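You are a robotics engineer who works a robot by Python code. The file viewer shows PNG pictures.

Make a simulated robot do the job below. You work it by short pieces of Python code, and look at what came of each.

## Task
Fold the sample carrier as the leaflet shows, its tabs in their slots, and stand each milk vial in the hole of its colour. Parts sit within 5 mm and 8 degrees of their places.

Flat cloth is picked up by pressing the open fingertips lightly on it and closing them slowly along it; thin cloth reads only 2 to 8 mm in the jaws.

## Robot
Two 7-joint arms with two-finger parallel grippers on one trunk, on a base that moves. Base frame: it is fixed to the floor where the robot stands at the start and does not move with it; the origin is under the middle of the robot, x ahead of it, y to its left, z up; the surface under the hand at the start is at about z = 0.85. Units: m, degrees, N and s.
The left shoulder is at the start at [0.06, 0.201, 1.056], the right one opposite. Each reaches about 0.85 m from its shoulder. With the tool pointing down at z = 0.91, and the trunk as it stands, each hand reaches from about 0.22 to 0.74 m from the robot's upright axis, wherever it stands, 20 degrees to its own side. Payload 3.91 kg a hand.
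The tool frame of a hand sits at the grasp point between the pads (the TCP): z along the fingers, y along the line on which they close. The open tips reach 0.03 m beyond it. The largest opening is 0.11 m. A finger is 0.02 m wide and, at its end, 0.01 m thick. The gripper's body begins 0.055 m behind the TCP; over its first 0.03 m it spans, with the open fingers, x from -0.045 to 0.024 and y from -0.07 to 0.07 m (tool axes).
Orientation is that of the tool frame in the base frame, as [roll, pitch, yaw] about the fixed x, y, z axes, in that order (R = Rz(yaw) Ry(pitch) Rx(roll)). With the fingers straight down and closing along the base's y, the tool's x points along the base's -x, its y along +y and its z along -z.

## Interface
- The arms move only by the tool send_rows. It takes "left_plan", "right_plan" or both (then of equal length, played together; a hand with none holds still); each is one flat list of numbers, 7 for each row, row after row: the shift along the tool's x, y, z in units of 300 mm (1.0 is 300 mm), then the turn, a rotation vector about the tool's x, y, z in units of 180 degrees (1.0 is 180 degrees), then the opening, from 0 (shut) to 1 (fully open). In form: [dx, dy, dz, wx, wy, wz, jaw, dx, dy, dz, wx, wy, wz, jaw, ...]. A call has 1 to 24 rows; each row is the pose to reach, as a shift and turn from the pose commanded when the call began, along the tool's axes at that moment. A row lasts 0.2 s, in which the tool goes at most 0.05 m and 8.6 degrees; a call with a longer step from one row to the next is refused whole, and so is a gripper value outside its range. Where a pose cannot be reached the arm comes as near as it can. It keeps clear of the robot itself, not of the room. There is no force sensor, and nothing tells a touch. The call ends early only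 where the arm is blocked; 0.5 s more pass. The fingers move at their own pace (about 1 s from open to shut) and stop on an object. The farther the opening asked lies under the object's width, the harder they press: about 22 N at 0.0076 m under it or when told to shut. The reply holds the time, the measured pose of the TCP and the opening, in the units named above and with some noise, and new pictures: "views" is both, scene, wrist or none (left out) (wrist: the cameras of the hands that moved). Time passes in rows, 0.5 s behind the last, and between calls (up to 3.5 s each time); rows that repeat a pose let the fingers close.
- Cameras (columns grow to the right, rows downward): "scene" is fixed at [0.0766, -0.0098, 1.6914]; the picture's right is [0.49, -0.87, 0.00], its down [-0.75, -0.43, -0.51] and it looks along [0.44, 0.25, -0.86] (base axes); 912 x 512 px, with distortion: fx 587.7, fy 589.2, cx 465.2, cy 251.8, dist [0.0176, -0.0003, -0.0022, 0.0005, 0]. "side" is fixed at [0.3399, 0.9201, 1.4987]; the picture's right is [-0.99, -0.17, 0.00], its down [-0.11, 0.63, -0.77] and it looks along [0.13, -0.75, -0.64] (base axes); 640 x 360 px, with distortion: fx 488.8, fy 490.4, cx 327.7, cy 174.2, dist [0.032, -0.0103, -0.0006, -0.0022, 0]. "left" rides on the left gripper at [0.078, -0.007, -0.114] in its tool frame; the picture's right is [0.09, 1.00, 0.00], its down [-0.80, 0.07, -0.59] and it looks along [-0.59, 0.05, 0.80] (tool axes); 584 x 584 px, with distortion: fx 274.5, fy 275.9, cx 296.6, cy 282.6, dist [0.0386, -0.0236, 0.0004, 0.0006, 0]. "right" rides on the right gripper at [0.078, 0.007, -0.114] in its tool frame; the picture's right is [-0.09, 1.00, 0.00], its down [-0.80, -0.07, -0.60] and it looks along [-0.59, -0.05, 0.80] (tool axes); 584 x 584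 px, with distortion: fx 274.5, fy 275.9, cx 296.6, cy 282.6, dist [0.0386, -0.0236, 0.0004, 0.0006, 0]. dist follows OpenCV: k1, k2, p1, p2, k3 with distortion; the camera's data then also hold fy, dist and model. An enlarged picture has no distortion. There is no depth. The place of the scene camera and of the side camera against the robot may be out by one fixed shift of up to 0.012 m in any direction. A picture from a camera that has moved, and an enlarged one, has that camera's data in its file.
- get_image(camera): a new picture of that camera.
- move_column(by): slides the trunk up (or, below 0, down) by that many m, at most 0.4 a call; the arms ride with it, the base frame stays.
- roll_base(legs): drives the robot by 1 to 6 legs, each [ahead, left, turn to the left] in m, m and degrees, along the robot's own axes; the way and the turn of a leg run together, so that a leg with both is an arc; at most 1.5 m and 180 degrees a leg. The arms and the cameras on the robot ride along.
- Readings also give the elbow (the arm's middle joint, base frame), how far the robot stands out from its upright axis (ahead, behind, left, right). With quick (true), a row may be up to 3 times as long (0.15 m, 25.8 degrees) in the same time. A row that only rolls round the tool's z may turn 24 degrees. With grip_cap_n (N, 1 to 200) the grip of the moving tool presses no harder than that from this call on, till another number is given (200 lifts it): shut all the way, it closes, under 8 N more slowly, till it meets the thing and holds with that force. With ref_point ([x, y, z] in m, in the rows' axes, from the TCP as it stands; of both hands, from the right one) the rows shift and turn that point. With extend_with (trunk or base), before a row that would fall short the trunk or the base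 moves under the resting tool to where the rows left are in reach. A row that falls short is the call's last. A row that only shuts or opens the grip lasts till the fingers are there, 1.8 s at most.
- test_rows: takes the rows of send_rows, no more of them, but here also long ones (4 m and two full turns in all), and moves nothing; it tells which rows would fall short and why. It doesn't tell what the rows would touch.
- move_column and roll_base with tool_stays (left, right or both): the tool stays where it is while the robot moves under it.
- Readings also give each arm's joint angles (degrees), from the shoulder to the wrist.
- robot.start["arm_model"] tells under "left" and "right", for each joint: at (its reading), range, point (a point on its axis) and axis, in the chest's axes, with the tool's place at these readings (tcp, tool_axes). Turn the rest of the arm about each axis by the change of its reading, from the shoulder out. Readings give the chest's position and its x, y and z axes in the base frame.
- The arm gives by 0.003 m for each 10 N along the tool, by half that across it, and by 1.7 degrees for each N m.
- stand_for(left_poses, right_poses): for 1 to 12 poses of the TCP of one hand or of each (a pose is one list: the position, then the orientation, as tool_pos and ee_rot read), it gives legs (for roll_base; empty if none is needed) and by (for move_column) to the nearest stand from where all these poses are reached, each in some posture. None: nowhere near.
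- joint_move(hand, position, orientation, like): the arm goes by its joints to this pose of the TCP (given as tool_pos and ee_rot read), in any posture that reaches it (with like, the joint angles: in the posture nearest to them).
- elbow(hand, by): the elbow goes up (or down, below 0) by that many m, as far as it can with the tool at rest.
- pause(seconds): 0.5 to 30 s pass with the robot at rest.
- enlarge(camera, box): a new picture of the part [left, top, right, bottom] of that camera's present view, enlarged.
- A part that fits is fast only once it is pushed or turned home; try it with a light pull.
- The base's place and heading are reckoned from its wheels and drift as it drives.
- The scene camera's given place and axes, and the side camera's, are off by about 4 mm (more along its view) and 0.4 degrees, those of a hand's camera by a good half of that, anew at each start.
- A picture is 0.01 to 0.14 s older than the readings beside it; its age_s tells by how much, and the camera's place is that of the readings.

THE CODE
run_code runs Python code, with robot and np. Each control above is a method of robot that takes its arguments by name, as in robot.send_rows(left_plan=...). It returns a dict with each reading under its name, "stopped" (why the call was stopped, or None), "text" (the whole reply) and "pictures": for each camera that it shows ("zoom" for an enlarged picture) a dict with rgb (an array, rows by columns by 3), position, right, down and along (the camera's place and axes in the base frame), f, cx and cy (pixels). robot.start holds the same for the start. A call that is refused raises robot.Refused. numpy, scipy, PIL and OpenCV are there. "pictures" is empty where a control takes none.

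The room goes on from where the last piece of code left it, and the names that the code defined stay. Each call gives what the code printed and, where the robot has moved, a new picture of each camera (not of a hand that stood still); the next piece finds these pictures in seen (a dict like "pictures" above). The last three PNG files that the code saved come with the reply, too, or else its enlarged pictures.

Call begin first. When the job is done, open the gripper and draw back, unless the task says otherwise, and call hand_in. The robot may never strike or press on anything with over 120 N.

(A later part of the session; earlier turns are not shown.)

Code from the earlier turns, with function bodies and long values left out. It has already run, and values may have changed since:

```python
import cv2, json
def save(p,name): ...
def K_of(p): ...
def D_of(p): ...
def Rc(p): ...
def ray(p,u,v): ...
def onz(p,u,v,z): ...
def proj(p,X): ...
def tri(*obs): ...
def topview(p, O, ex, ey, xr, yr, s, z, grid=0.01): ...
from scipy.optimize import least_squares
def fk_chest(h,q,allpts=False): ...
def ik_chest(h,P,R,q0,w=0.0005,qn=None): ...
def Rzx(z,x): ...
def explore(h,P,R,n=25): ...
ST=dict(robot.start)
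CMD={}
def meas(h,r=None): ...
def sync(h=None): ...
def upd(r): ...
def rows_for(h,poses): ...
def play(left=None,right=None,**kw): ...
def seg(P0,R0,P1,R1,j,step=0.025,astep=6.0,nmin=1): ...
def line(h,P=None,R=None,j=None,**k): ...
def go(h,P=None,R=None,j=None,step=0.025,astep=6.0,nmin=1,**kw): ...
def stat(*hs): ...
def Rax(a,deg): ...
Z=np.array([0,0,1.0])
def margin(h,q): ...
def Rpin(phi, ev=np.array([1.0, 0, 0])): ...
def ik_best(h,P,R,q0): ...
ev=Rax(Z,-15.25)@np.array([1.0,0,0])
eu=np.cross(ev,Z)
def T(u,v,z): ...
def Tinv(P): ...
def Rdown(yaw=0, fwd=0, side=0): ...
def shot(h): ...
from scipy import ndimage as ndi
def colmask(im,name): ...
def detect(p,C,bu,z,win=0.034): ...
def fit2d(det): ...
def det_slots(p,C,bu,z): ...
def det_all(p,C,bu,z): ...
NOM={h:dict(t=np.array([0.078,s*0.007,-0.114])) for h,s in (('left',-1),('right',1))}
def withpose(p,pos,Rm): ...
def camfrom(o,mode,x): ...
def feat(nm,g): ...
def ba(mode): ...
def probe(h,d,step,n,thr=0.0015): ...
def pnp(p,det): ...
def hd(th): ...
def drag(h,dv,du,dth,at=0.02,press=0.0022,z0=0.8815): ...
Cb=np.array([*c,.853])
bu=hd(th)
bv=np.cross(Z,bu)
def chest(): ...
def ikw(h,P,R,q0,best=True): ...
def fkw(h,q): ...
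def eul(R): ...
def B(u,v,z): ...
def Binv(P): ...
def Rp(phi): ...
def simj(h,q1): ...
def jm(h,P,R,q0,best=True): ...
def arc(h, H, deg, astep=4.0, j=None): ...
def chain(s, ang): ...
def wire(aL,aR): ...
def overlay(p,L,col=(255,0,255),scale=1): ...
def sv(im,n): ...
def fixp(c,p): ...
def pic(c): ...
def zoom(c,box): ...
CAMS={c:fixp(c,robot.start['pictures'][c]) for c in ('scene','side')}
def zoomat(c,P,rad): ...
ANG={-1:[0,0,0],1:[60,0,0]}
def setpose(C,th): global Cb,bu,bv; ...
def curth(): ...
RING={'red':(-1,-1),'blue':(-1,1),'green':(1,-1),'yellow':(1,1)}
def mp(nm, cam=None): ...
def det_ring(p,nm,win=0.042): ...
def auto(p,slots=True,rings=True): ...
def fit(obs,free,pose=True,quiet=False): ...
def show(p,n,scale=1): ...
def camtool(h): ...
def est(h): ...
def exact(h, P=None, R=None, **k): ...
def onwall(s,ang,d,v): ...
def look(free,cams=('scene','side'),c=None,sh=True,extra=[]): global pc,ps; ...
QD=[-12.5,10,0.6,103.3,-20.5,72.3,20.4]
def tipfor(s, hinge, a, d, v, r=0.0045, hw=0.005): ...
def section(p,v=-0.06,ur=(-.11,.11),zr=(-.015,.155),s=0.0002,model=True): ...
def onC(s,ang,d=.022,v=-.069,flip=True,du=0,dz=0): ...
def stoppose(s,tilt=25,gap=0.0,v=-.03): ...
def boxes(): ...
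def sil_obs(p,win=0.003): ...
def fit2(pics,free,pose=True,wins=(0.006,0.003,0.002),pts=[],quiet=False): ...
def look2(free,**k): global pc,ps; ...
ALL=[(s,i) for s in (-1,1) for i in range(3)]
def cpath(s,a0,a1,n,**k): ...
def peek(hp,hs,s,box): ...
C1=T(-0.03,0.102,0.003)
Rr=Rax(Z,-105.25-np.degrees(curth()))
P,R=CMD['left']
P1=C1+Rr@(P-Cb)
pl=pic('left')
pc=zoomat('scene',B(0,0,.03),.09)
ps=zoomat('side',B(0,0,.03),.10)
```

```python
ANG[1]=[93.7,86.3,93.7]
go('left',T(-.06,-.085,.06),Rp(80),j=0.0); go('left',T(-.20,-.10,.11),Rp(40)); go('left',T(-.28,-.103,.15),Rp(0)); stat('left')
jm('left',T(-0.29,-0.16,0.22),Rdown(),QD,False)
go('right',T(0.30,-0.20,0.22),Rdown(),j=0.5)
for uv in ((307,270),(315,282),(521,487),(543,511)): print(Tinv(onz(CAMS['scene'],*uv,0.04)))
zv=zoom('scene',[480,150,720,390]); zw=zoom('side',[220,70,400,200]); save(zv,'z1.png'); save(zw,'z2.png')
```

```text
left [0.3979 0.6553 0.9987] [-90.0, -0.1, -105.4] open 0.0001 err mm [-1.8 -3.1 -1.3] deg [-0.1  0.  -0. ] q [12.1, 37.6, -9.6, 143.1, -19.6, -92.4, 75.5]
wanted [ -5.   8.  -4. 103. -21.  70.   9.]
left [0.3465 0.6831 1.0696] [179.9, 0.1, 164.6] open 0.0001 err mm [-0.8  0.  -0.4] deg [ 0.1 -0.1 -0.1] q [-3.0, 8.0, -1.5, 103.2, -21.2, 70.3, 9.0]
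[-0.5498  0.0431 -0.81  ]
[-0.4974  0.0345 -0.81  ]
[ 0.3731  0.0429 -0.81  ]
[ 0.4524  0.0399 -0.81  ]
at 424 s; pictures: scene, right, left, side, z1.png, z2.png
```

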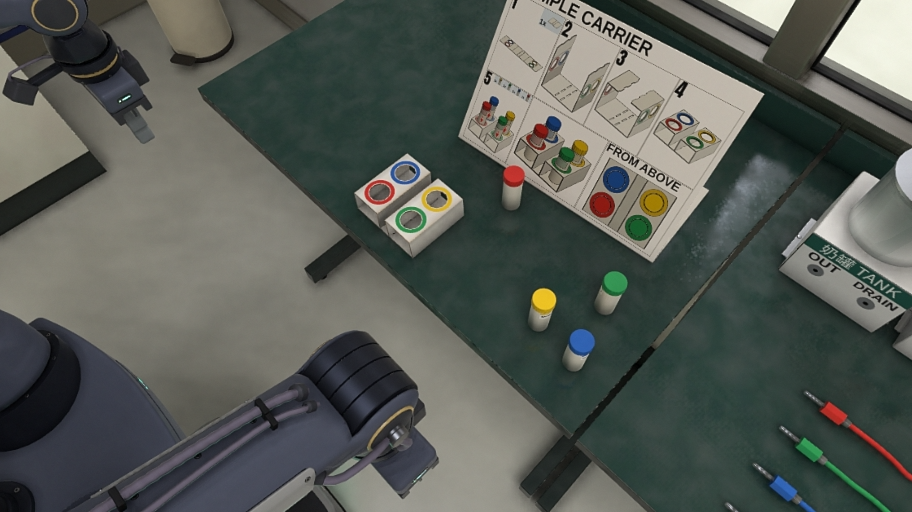

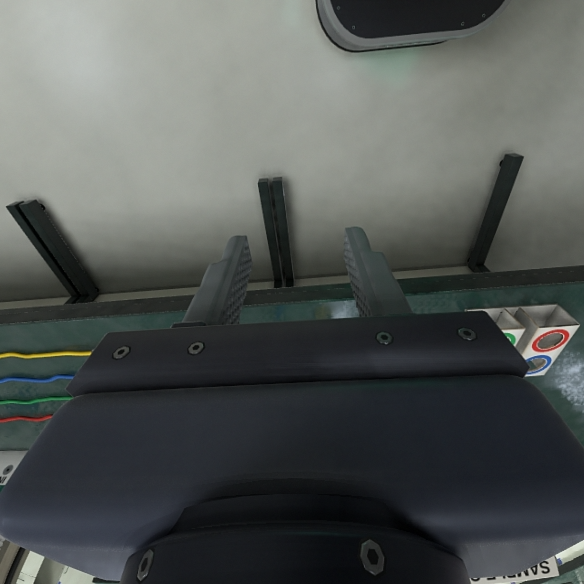

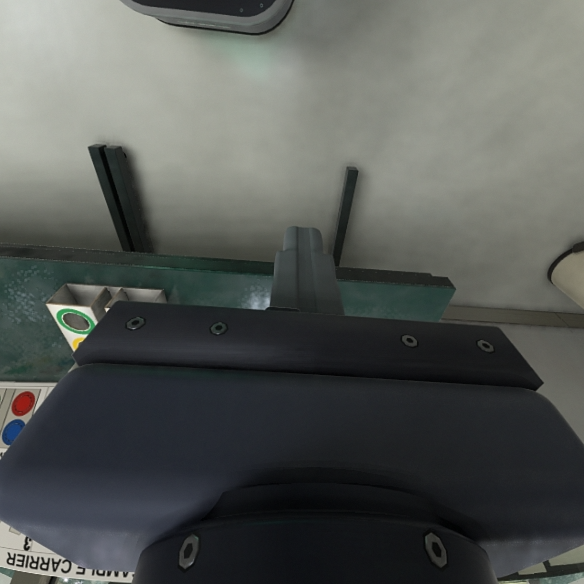

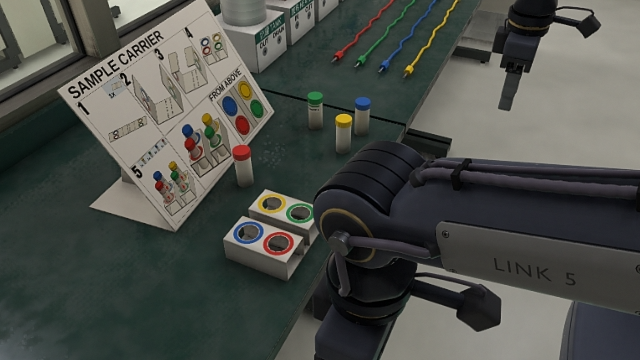

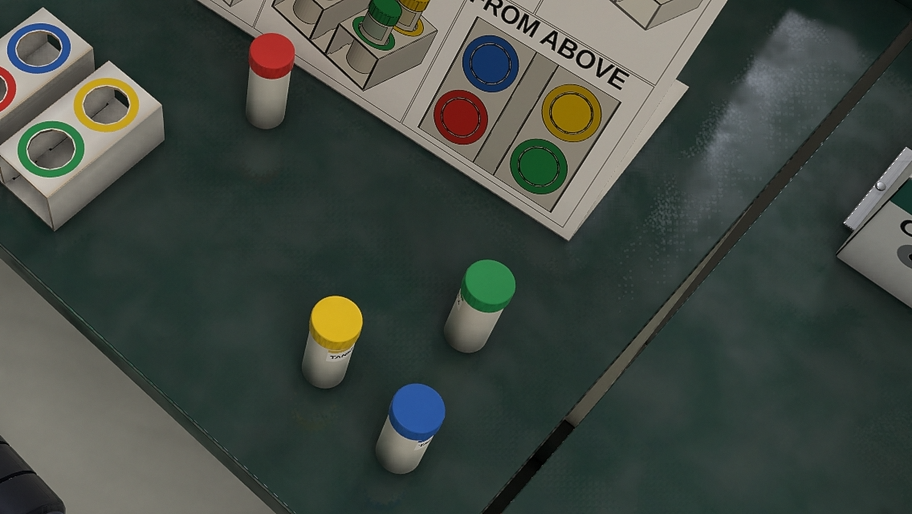

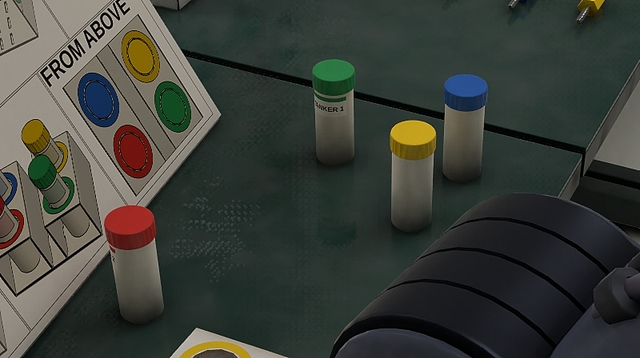

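```python
def capmask(p,nm,P):
    im=np.asarray(p['rgb']).astype(np.uint8); hsv=cv2.cvtColor(im,cv2.COLOR_RGB2HSV).astype(int); H,S_,V=hsv[...,0],hsv[...,1],hsv[...,2]
    m={'red':((H<8)|(H>170))&(S_>110)&(V>40),'blue':(H>100)&(H<120)&(S_>110)&(V>40),'green':(H>60)&(H<80)&(S_>125)&(V>45),'yellow':(H>18)&(H<32)&(S_>130)&(V>50)}[nm]
    m=ndi.binary_opening(ndi.binary_closing(m,iterations=1),iterations=3); lab,n=ndi.label(m); q=proj(p,P)[0]
    cs=ndi.center_of_mass(m,lab,range(1,n+1)); i=int(np.argmin([np.hypot(c[1]-q[0],c[0]-q[1]) for c in cs]))+1
    return ndi.binary_fill_holes(lab==i)
def support(m,dirs):
    cs=np.argwhere(m)[:,::-1]; return (cs@dirs.T).max(0)+0.5
DIRS=np.stack([np.cos(np.arange(16)*np.pi/8),np.sin(np.arange(16)*np.pi/8)],1); tt=np.linspace(0,2*np.pi,48,endpoint=False)
def cyl(c,r,z0,z1): return np.array([[c[0]+r*np.cos(t),c[1]+r*np.sin(t),z] for z in (z0,z1) for t in tt])
def fitcap(nm,pics,P0,fix=None):
    sup=[support(capmask(p,nm,P0),DIRS) for p in pics]
    def f(x):
        h,r,hc=x[2:] if fix is None else fix
        return np.concatenate([((proj(p,cyl(x,r,h-hc,h))@DIRS.T).max(0)-s_)/p['f']*np.linalg.norm(P0-p['position'])*1000 for p,s_ in zip(pics,sup)])
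    s=least_squares(f,[P0[0],P0[1]]+([P0[2]+.007,.0165,.014] if fix is None else []),x_scale=1e-3,loss='soft_l1',f_scale=.5); return s.x,np.abs(s.fun).max()
VI={}
for nm,g in dict(red=(.089,.234),yellow=(.273,.103),blue=(.352,.091),green=(.328,.187)).items():
    x,e=fitcap(nm,[zv,zw],T(*g,.076)); VI[nm]=x; print(nm,(Tinv(x[:3])*1000).round(1),(x[3:]*1000).round(1),round(e,2))
print(Tinv([*ST['robot x, y, heading'][:2],0]))
r=upd(robot.roll_base(legs=[[0.19,0,0]])); print(r['text']); sync()
```

```text
red [ 82. 237.  84.] [17.6 12.4] 0.87
yellow [264.8 101.9  84.3] [17.8 12.8] 1.33
blue [343.7  90.8  84.6] [17.7 12.3] 0.79
green [320.  196.5  83.7] [17.6 11. ] 1.24
[-0.0248 -0.5634 -0.85  ]
clock: 425.6
left_tool_pos: [0.53, 0.6316, 1.0713]
left_ee_rot: [179.9, 0.0, 164.6]
left_opening: 0.0001
left_joint angles: [-3.1, 7.9, -1.4, 103.2, -21.1, 70.7, 9.1]
left_elbow: [0.2661, 0.7539, 1.3807]
right_tool_pos: [0.333, 0.0763, 1.0721]
right_ee_rot: [179.6, 0.2, 164.7]
right_opening: 0.055
right_joint angles: [-0.9, 0.4, -8.6, 107.9, -20.6, 70.1, -1.1]
right_elbow: [0.0511, 0.1581, 1.3801]
trunk travel left (down, up): [-0.508, 0.082]
robot x, y, heading: [0.0722, 0.4758, -15.8]
stands out: [0.443, 0.287, 0.378, 0.381]
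chest position: [0.0748, 0.4794, 1.0639]
chest axes: [[0.9637, -0.2671, 0.0], [0.2671, 0.9637, 0.0001], [0.0, -0.0001, 1.0]]
at 426 s; pictures: scene, right, left, side
```

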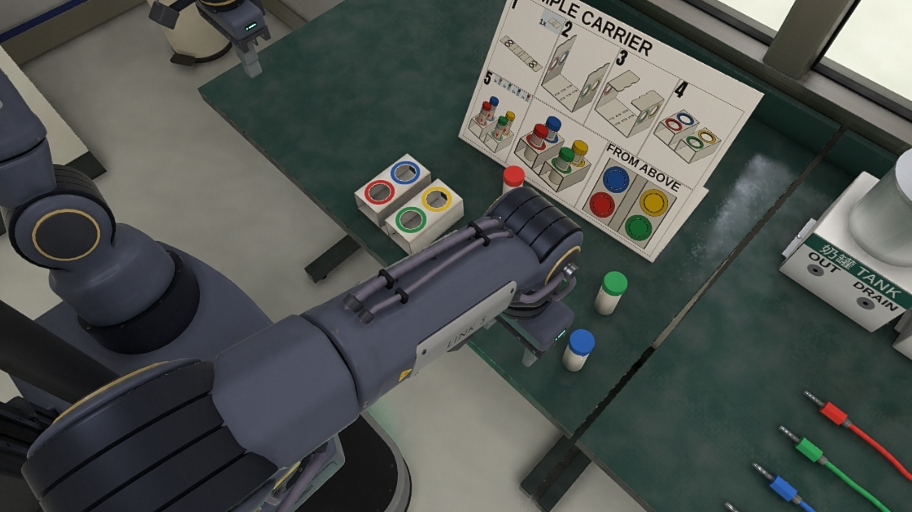

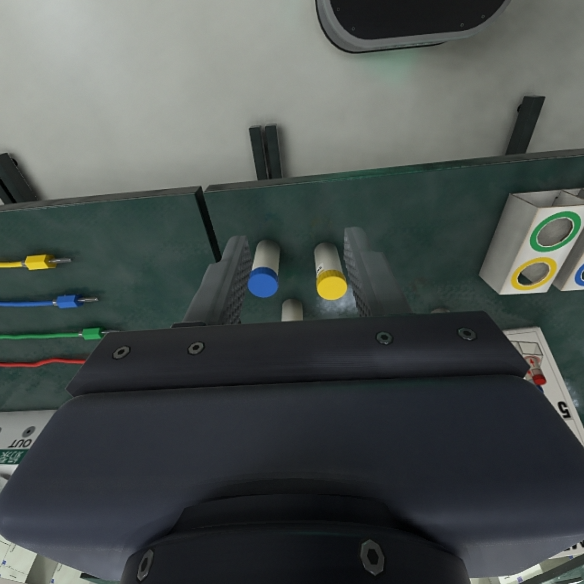

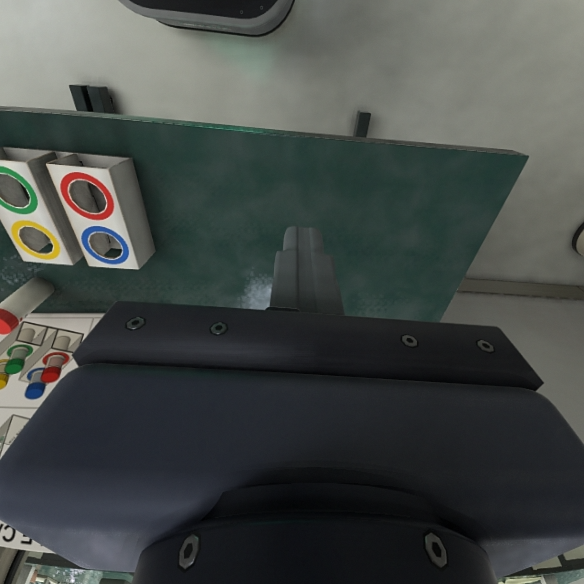

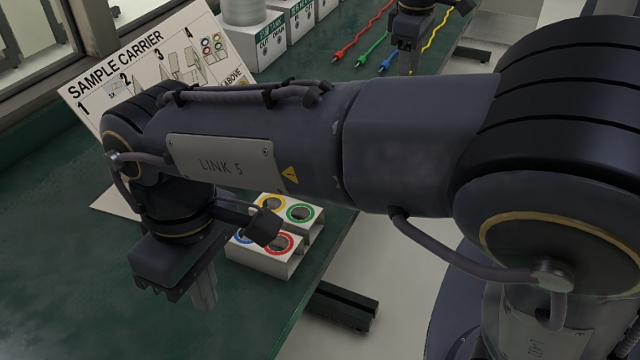

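```python
go('left',T(-0.42,-0.10,0.20),Rax(Z,30)@Rdown()); go('left',T(-0.56,-0.30,0.12),Rax(Z,70)@Rdown()); stat('left'); print(Tinv(ST['left_elbow']))
go('right',None,None,j=1.0)
pairs=[]
for (u,v) in ((0.0,0.10),(-0.03,0.13)):
    go('right',T(u,v,0.19),Rdown()); go('right',nmin=2); p=pic('right')
    for _,nm,uv in auto(p,slots=False):
        P=mp(nm,p['position']); X=onz(p,*uv,P[2]); pairs.append((P,X)); print(nm,((Tinv(X)-Tinv(P))*1000).round(1))
sv(overlay(p,wire(ANG[-1],ANG[1])),'z1.png')
go('right',T(0.29,0.13,0.19),Rdown()); go('right',nmin=2); p=pic('right'); save(p,'z2.png')
for nm in ('yellow','blue','green'):
    x,e=fitcap(nm,[p],VI[nm][:3]-Z*.006,fix=(.934,.0177,.0123)); print(nm,((Tinv([*x,0])-Tinv([*VI[nm][:2],0]))*1000).round(1),round(e,1)); pairs.append((np.array([*VI[nm][:2],0]),np.array([*x,0])))
```

```text
left [0.285  0.9808 0.9681] [-179.8, -0.2, -125.2] open 0.0001 err mm [ 1.7  0.4 -1.9] deg [-0.3 -0.   0.1] q [28.4, -2.8, -58.3, 113.9, -4.5, 48.0, -14.4]
[-0.3313 -0.3195  0.5322]
red [0.3 3.1 0. ]
blue [0.6 3.2 0. ]
green [0.6 2.7 0. ]
yellow [0.8 2.7 0. ]
red [1.7 3.  0. ]
blue [1.9 2.7 0. ]
green [1.4 2.7 0. ]
yellow [1.6 2.4 0. ]
yellow [2.8 4.2 0. ] 0.6
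blue [3.6 3.8 0. ] 0.9
green [4.1 4.9 0. ] 1.0
at 442 s; pictures: scene, right, left, side, z1.png, z2.png
```

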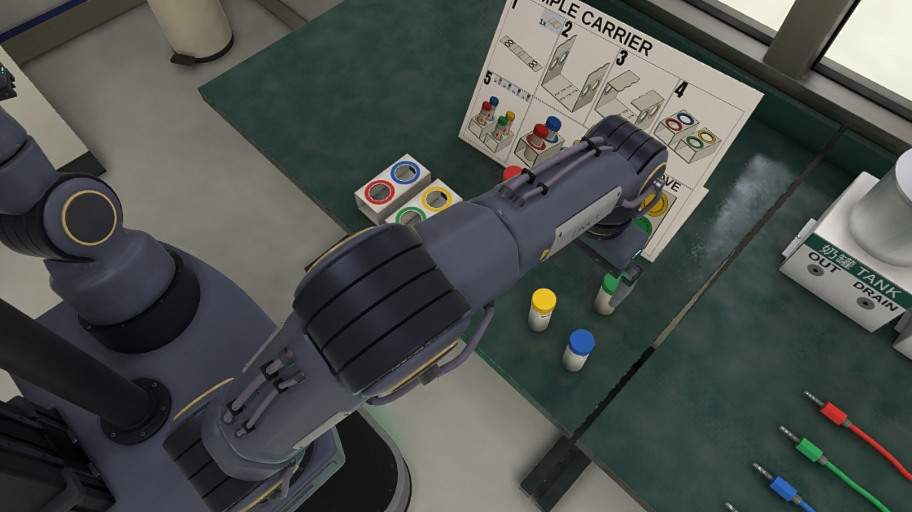

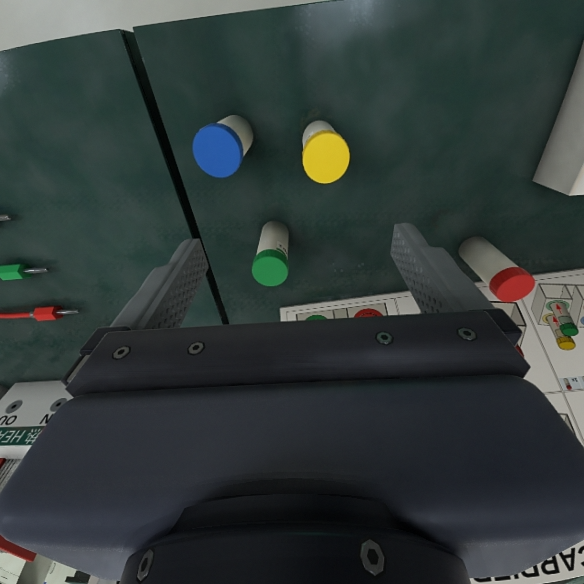

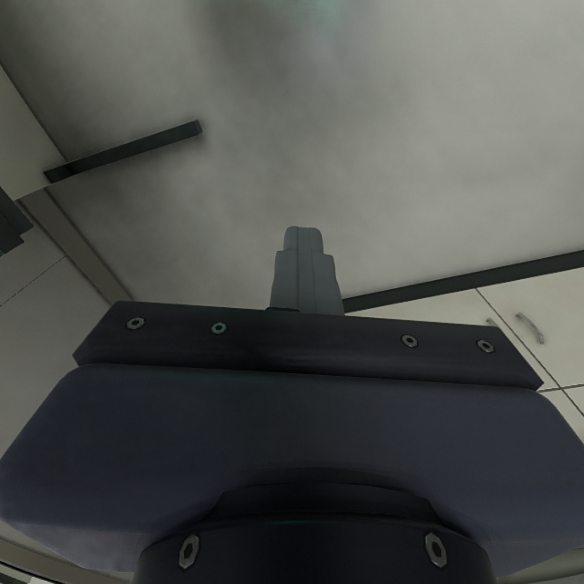

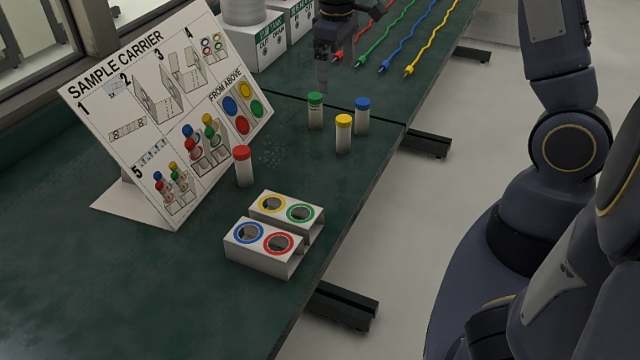

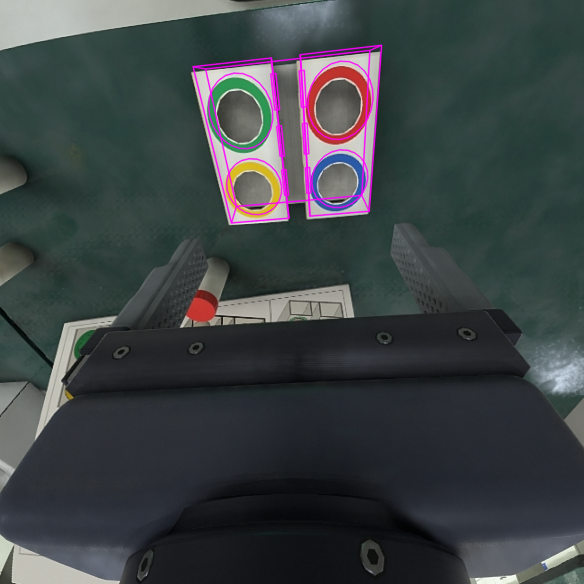

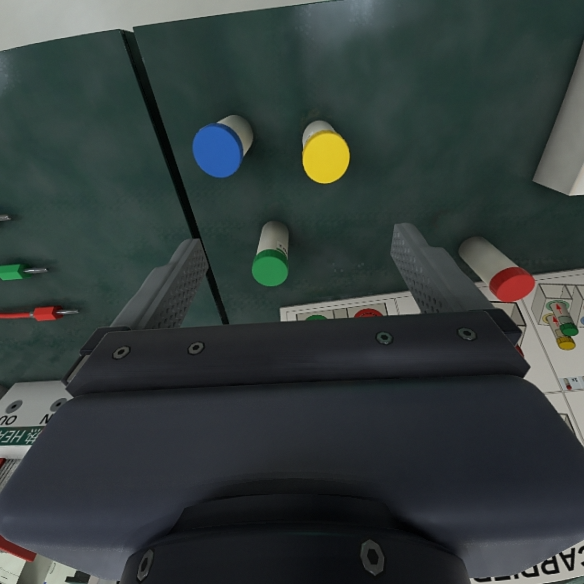

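```python
RV=Rdown(); FIXV=(.934,.0177,.0123)
def intool(h,p,X):
    # position of X in the tool frame that belongs to picture p
    R=Rc(p).T@NOM[h]['R'].T; P=p['position']-R@NOM[h]['t']; return R.T@(X-P),P,R
def pick(nm,guess):
    go('right',np.array([*CMD['right'][0][:2],.85+.19]),RV,j=0.55)
    go('right',np.array([*guess[:2],.85+.19]),RV); go('right',np.array([*guess[:2],.85+.135]),RV,step=0.015); go('right',nmin=2)
    for it in range(2):
        p=zoom('right',[200,150,400,330]); x,e=fitcap(nm,[p],np.array([*guess[:2],.928]),fix=FIXV); t,P,R=intool('right',p,np.array([*x,.934]))
        print(nm,'cap in tool',(t*1000).round(1),round(e,1))
        if it==0:
            go('right',CMD['right'][0]+np.array([x[0]-P[0],x[1]-P[1],.85+.122-P[2]]),nmin=2); go('right',nmin=2)
    go('right',CMD['right'][0]+np.array([x[0]-P[0],x[1]-P[1],.85+.092-P[2]]),step=0.008); go('right',nmin=1)
    a=zoom('right',[200,130,400,330]); go('right',j=0.0); go('right',nmin=1); stat('right'); b=zoom('right',[200,130,400,330])
    sv(np.hstack([a['rgb'],b['rgb']]).astype(np.uint8),'z1.png'); return x
pick('yellow',VI['yellow'][:3]+eu*.0028+ev*.0042)
```

```text
yellow cap in tool [ 3.3  1.6 49. ] 0.6
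yellow cap in tool [-0.6 -1.  38.1] 0.5
right [0.457  0.0756 0.9422] [179.9, -0.2, 164.7] open 0.0334 err mm [ 2.1 -0.7 -1.7] deg [ 0.1  0.2 -0.1] q [4.0, 29.8, -4.5, 96.8, -22.2, 52.9, 5.5]
at 450 s; pictures: scene, right, side, z1.png
```

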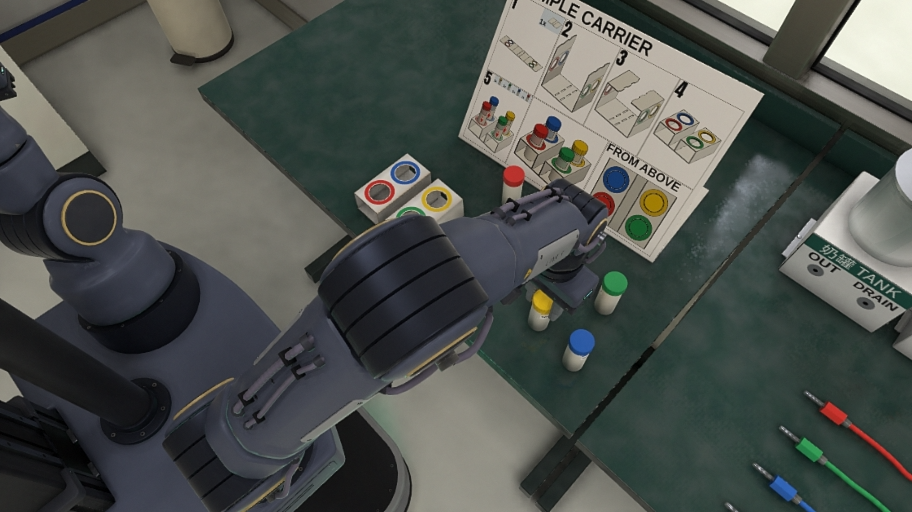

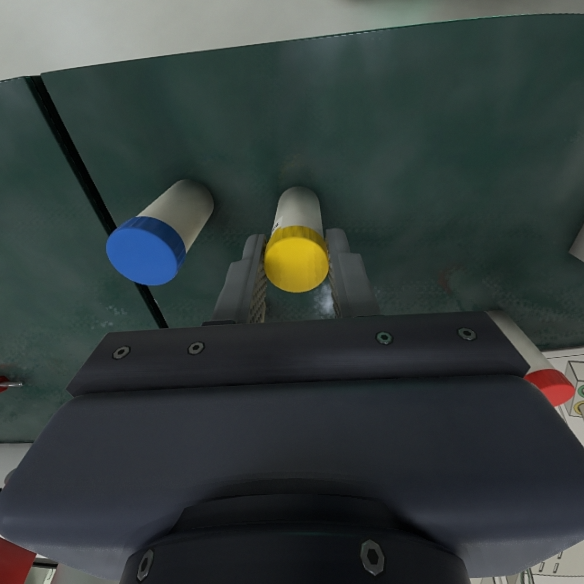

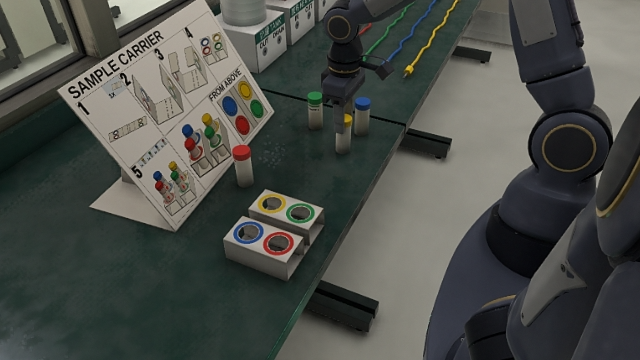

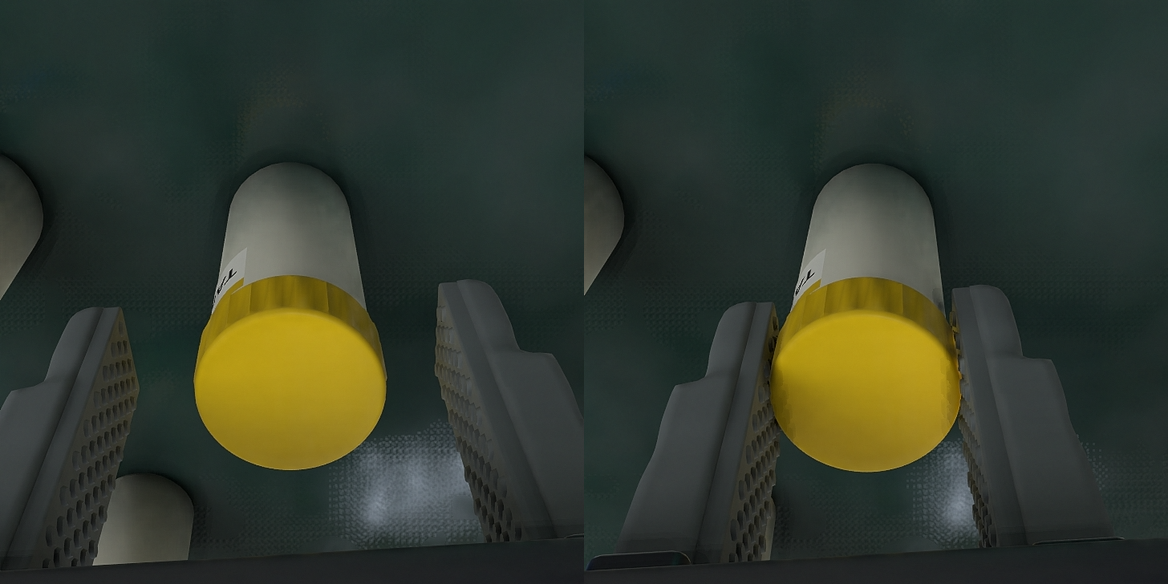

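```python
def footfit(p,c0,ztab=.851):
    # foot circle of the vial standing in the jaws, from its outline against the table
    img=ndi.gaussian_filter(np.asarray(p['rgb']).astype(float)[...,0],1.0); c=np.array(c0[:2],float); r=.016
    for it in range(2):
        pts=[]
        for a in np.radians(np.arange(-75,76,7.5)):
            d=-ev*np.cos(a)+eu*np.sin(a); rr=np.linspace(r-.005,r+.005,101); P=np.array([*c,ztab])[None]+rr[:,None]*d; q=proj(p,P)
            pr=ndi.map_coordinates(img,[q[:,1],q[:,0]],order=1); pts.append(P[np.argmin(np.gradient(pr))][:2])
        pts=np.array(pts); s=least_squares(lambda x:(np.linalg.norm(pts-x[:2],axis=1)-x[2])*1000,[*c,r],x_scale=1e-3,loss='soft_l1',f_scale=.2); c,r=s.x[:2],s.x[2]
    return c,r,np.median(np.abs(s.fun))
def ringfit(p,nm,c0,z=.8988):
    st=.0002; win=.034; im=topview(p,np.array([*c0[:2],z]),eu,ev,(-win,win),(-win,win),st,z,grid=0); m=ndi.gaussian_filter(colmask(im,nm).astype(float),1.5); c=np.zeros(2)
    for it in range(2):
        pts=[]
        for a in np.radians(np.arange(-105,106,5)):
            d=np.array([np.sin(a),-np.cos(a)]); rr=np.linspace(.018,.0305,126); P=c+rr[:,None]*d
            pr=ndi.map_coordinates(m,[(win-P[:,1])/st,(P[:,0]+win)/st],order=1); k=np.where((pr[:-1]>.5)&(pr[1:]<=.5))[0]
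            if len(k): pts.append(P[k[0]])
        pts=np.array(pts); s=least_squares(lambda x:(np.linalg.norm(pts-x,axis=1)-.0252)*1000,c,x_scale=1e-3,loss='soft_l1',f_scale=.2); c=s.x
    return np.array([*c0[:2],z])+eu*c[0]+ev*c[1],len(pts),np.median(np.abs(s.fun))
def held():
    global FOOT
    p=zoom('right',[200,130,400,330]); _,P,R=intool('right',p,np.zeros(3)); c,r,e=footfit(p,P); FOOT=intool('right',p,np.array([*c,.851]))[0]; print('foot in tool',(FOOT*1000).round(1),'r',round(r*1000,2),round(e,2))
OFF=eu*.0011+ev*.0028
def hole(nm): P=mp(nm); return np.array([P[0],P[1],.898])+OFF
def align(nm,show_=True):
    p=zoom('right',[220,130,380,290]); _,P,R=intool('right',p,np.zeros(3)); F=P+R@FOOT
    c,n,e=ringfit(p,nm,hole(nm)); d=c-F; print(nm,'ring - foot (u,v,z) mm',(np.array([d@eu,d@ev,d[2]])*1000).round(1),n,round(e,2))
    if show_:
        circ=lambda c,r:[c+r*(eu*np.cos(t)+ev*np.sin(t)) for t in np.linspace(0,2*np.pi,40)]
        a=overlay(p,[circ(c,.0252),circ(F,.016)]); b=zoomat('side',mp(nm)+Z*.01,.05)['rgb']; b=cv2.resize(np.asarray(b).astype(np.uint8),(1038,584),interpolation=cv2.INTER_CUBIC)
        sv(np.hstack([a,b]),'z1.png')
    return d
def carry(nm):
    go('right',CMD['right'][0]+Z*.015,step=0.005); go('right',np.array([*CMD['right'][0][:2],.85+.205]),step=0.02)
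    H=hole(nm); tgt=H-RV@FOOT; go('right',np.array([*tgt[:2],.85+.205]),RV,step=0.02); go('right',tgt+Z*.012,RV,step=0.012); go('right',nmin=2); stat('right')
held(); carry('yellow'); d=align('yellow')
```

```text
foot in tool [-0.9  0.2 91.1] r 16.08 0.05
right [0.5542 0.3151 0.9989] [-180.0, -0.2, 164.7] open 0.0334 err mm [ 3.7 -0.6 -2.2] deg [ 0.1  0.2 -0. ] q [-22.7, 43.0, 3.8, 80.8, -22.3, 67.0, 36.3]
yellow ring - foot (u,v,z) mm [  0.9  -3.4 -10. ] 43 0.08
at 458 s; pictures: scene, right, side, z1.png
```

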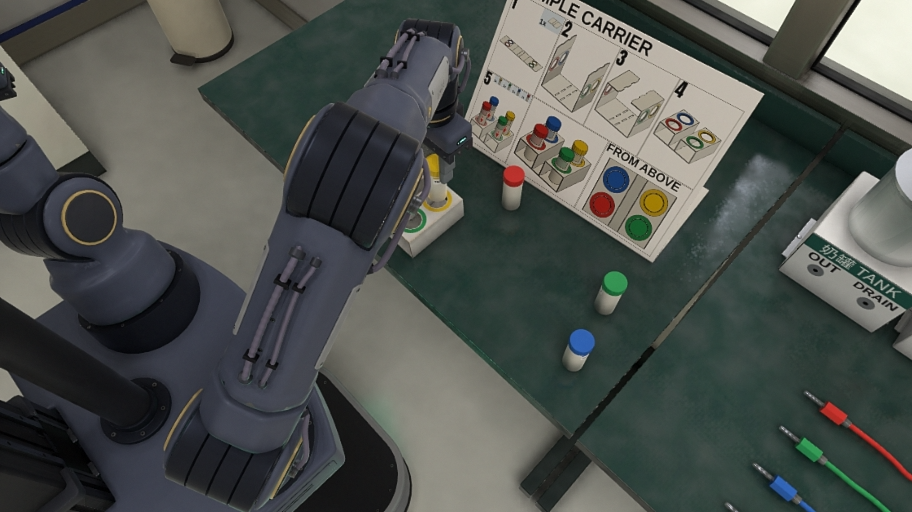

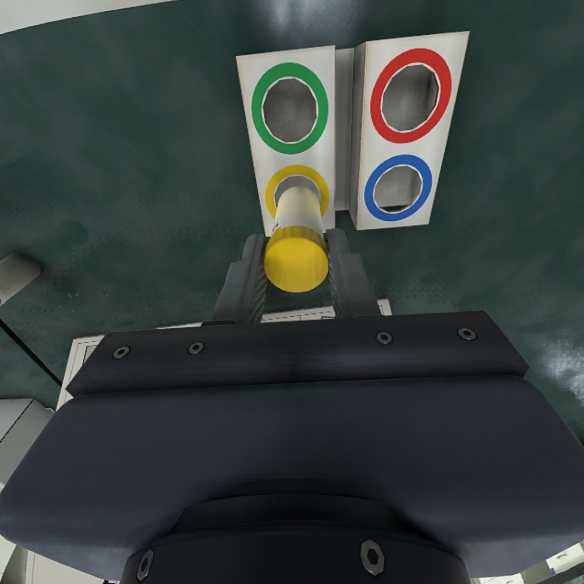

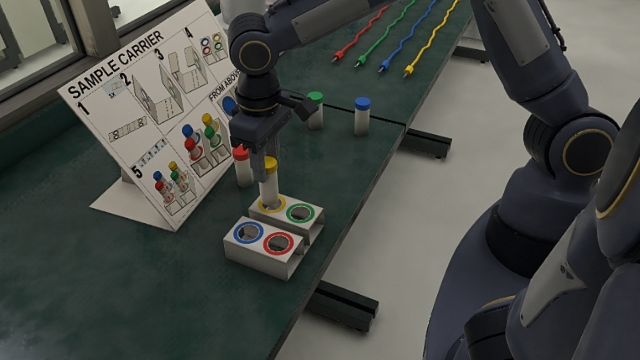

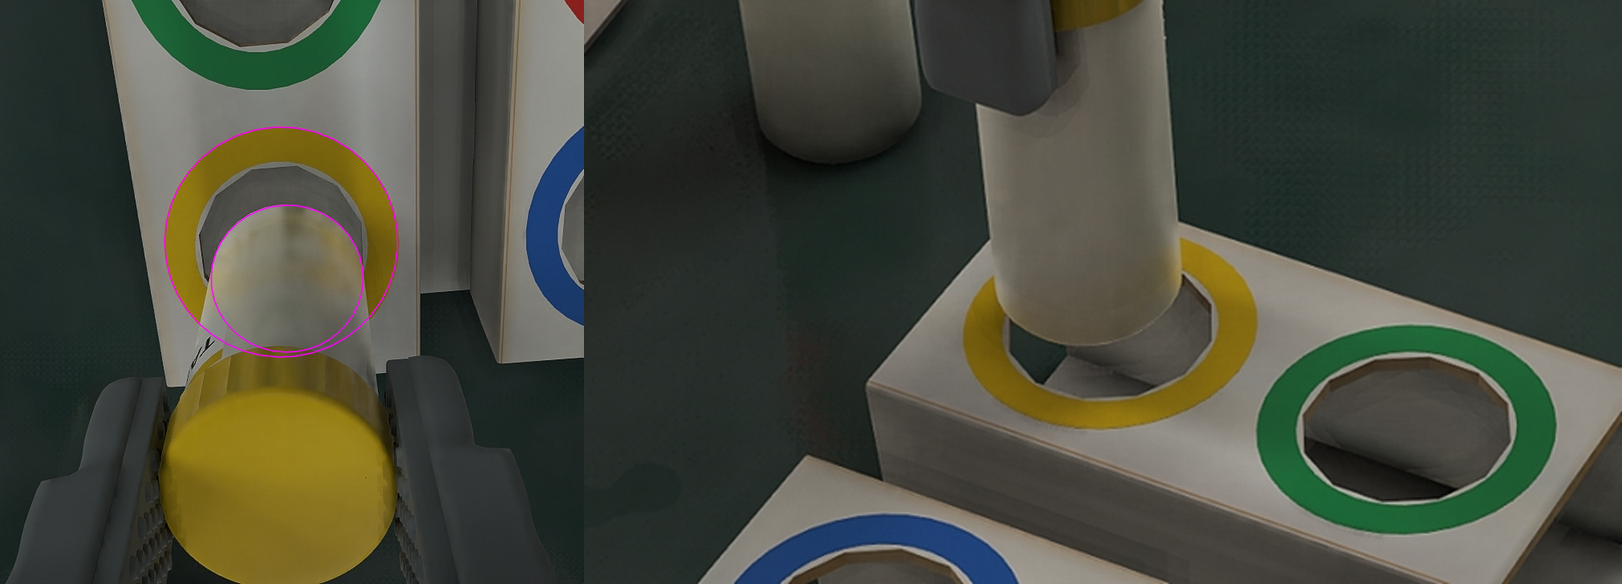

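```python
def servo(nm,hgt=0.003,tol=0.0005,n=5):
    for i in range(n):
        d=align(nm,False); e=d+Z*hgt
        if np.linalg.norm(e[:2])<tol and abs(e[2])<0.0015: break
        go('right',CMD['right'][0]+e*np.array([.85,.85,.85]),nmin=2); go('right',nmin=1)
    return align(nm)
d=servo('yellow')
```

```text
yellow ring - foot (u,v,z) mm [  0.9  -3.4 -10. ] 43 0.08
yellow ring - foot (u,v,z) mm [ 0.3 -1.4 -3.5] 43 0.01
yellow ring - foot (u,v,z) mm [ 0.5  0.3 -4.7] 43 0.08
yellow ring - foot (u,v,z) mm [-0.8  0.3 -3. ] 43 0.09
yellow ring - foot (u,v,z) mm [ 0.1 -0.2 -2.7] 43 0.08
yellow ring - foot (u,v,z) mm [ 0.1 -0.2 -2.7] 43 0.01
at 462 s; pictures: scene, right, side, z1.png
```

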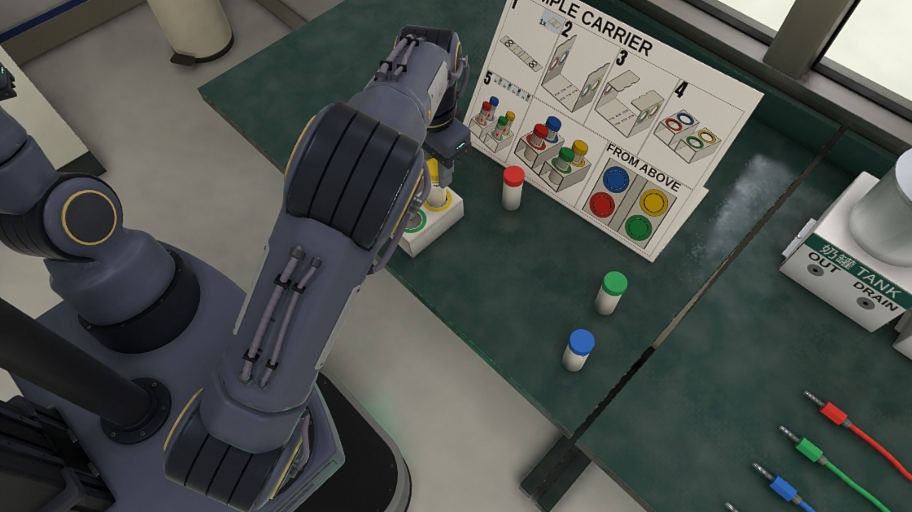

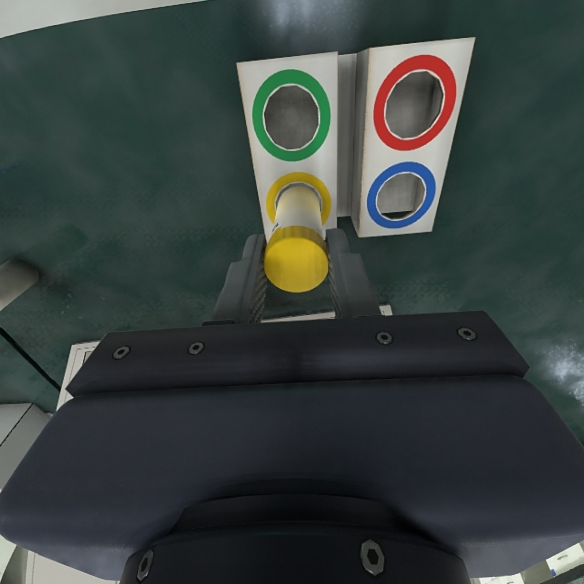

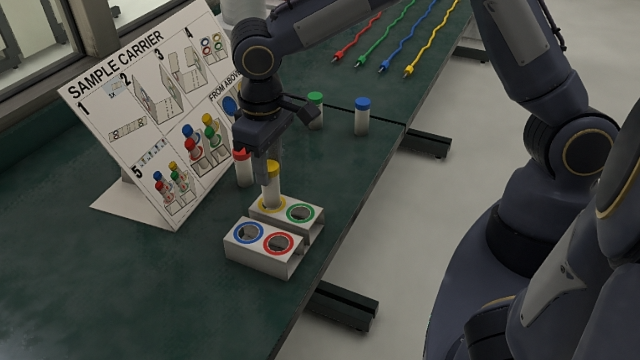

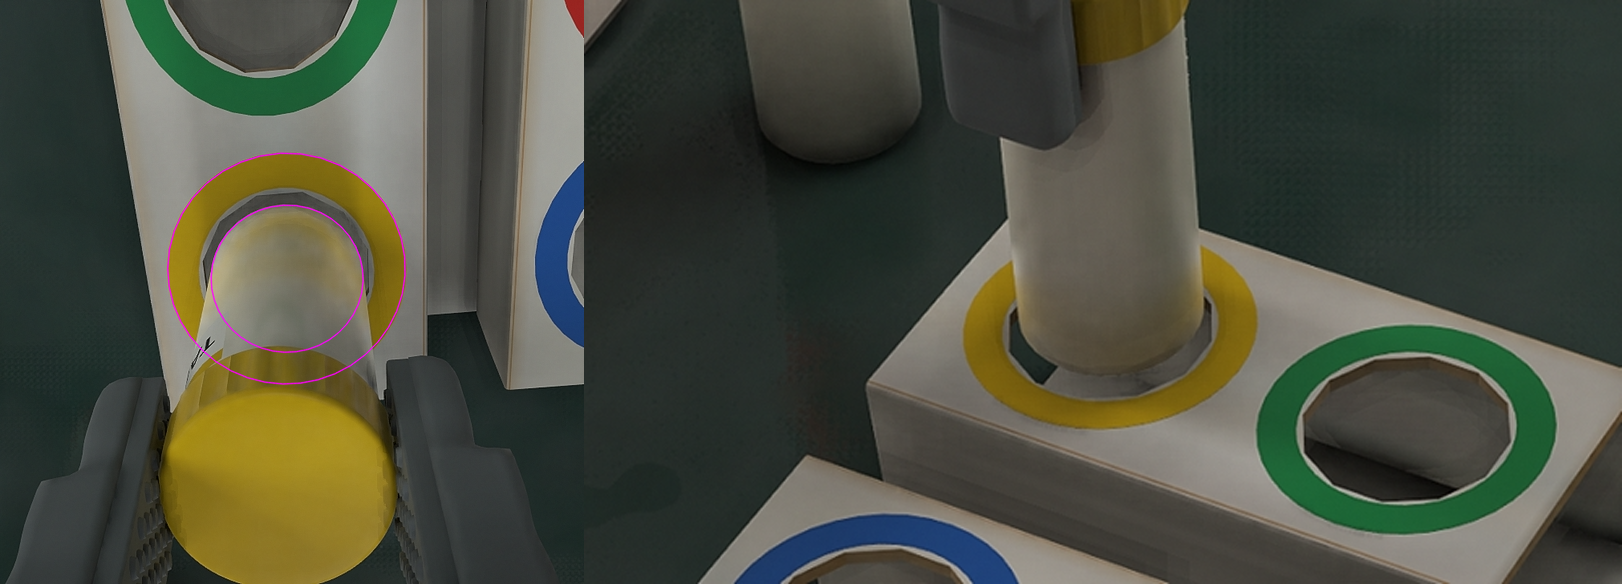

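```python
go('right',CMD['right'][0]-Z*.008,step=0.002); go('right',nmin=1); stat('right'); d=align('yellow')
```

```text
right [0.5513 0.3128 0.9841] [-180.0, -0.2, 164.7] open 0.0334 err mm [ 4.4 -3.  -1.2] deg [ 0.1  0.2 -0. ] q [-22.4, 43.7, 3.4, 82.5, -22.7, 64.5, 36.7]
yellow ring - foot (u,v,z) mm [-0.1 -1.5  6.5] 43 0.03
at 463 s; pictures: scene, right, side, z1.png
```

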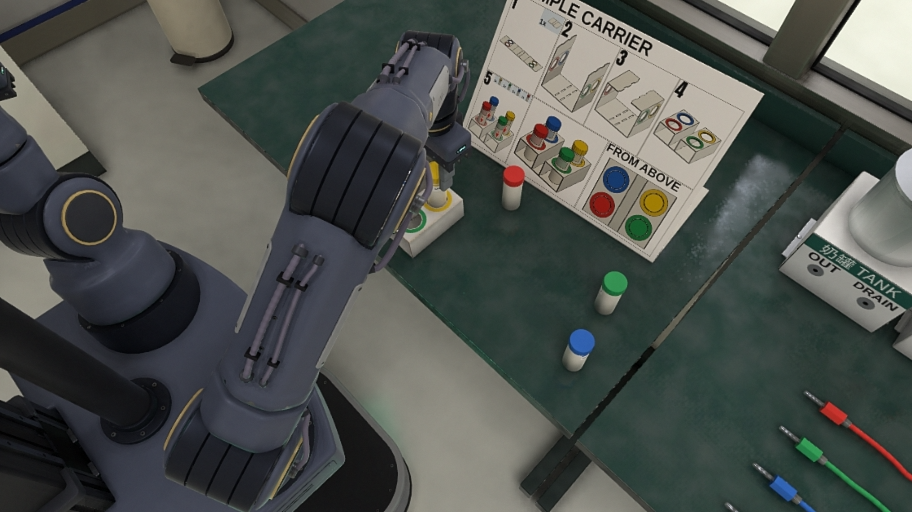

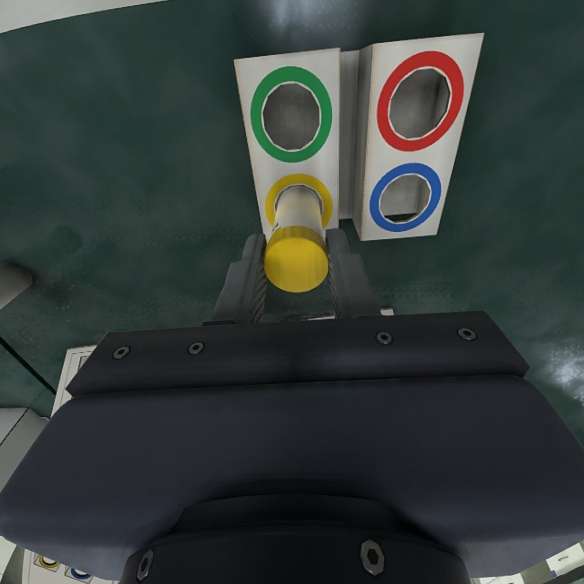

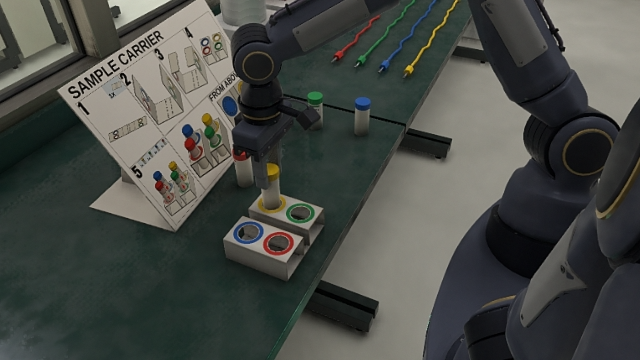

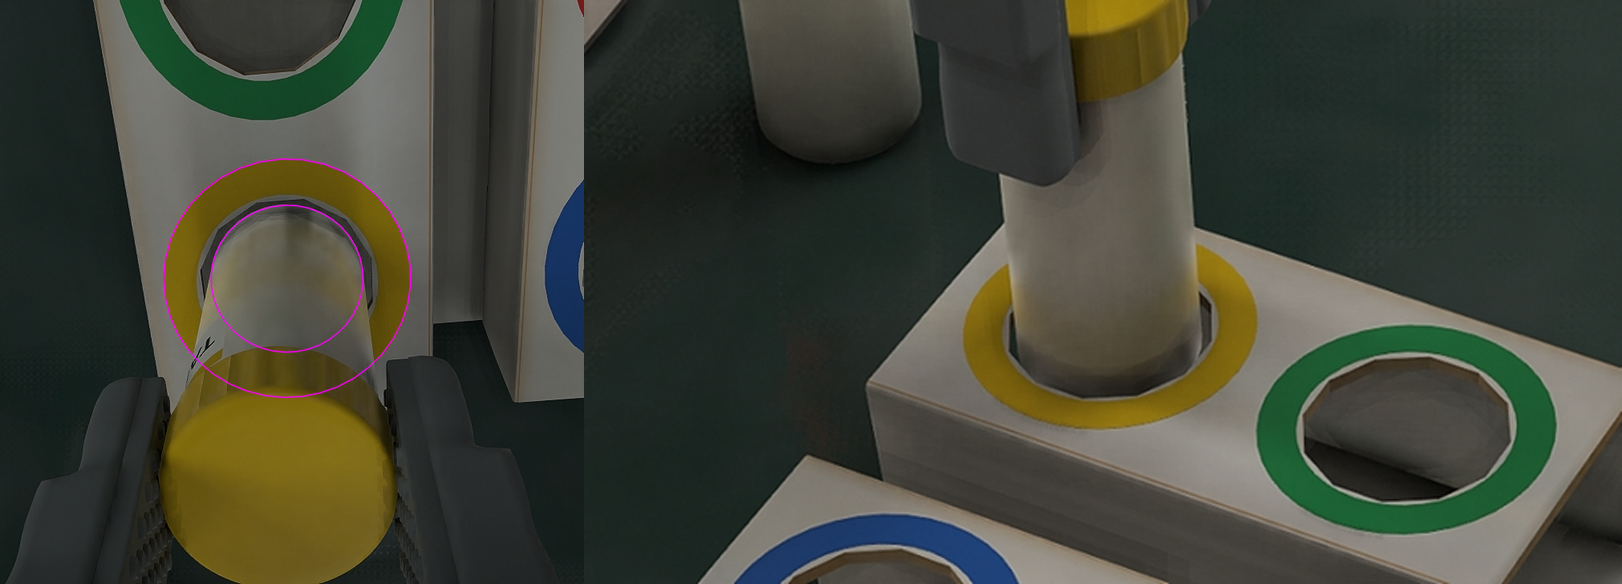

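```python
def seat(nm,d):
    s=RING[nm][0]; bias=eu*s*0.0005
    go('right',CMD['right'][0]+np.array([d[0],d[1],0])*.7+bias-Z*(0.040-d[2]),step=0.004); go('right',nmin=1); d=align(nm,False)
    go('right',CMD['right'][0]+(np.array([d[0],d[1],0])+bias)*.6-Z*(0.0455-d[2]),step=0.002); go('right',nmin=1); d=align(nm,False); stat('right')
    go('right',j=0.45); go('right',nmin=3)
    a=zoom('right',[200,130,400,330])
    go('right',CMD['right'][0]+Z*.05,step=0.008); go('right',np.array([*CMD['right'][0][:2],.85+.19]))
    b=zoomat('side',B(0,0,.04),.08)['rgb']; b=cv2.resize(np.asarray(b).astype(np.uint8),(1038,584),interpolation=cv2.INTER_CUBIC); sv(np.hstack([np.asarray(a['rgb']).astype(np.uint8),b]),'z1.png')
seat('yellow',d)
```

```text
yellow ring - foot (u,v,z) mm [ 0.   0.4 40.1] 39 0.09
yellow ring - foot (u,v,z) mm [ 0.7 -0.1 45.3] 38 0.1
right [0.5492 0.3145 0.9442] [-180.0, -0.2, 164.6] open 0.0334 err mm [ 3.3 -0.8 -2.2] deg [ 0.1  0.2 -0.1] q [-21.6, 46.8, 2.4, 85.2, -23.6, 58.6, 37.6]
at 471 s; pictures: scene, right, side, z1.png
```

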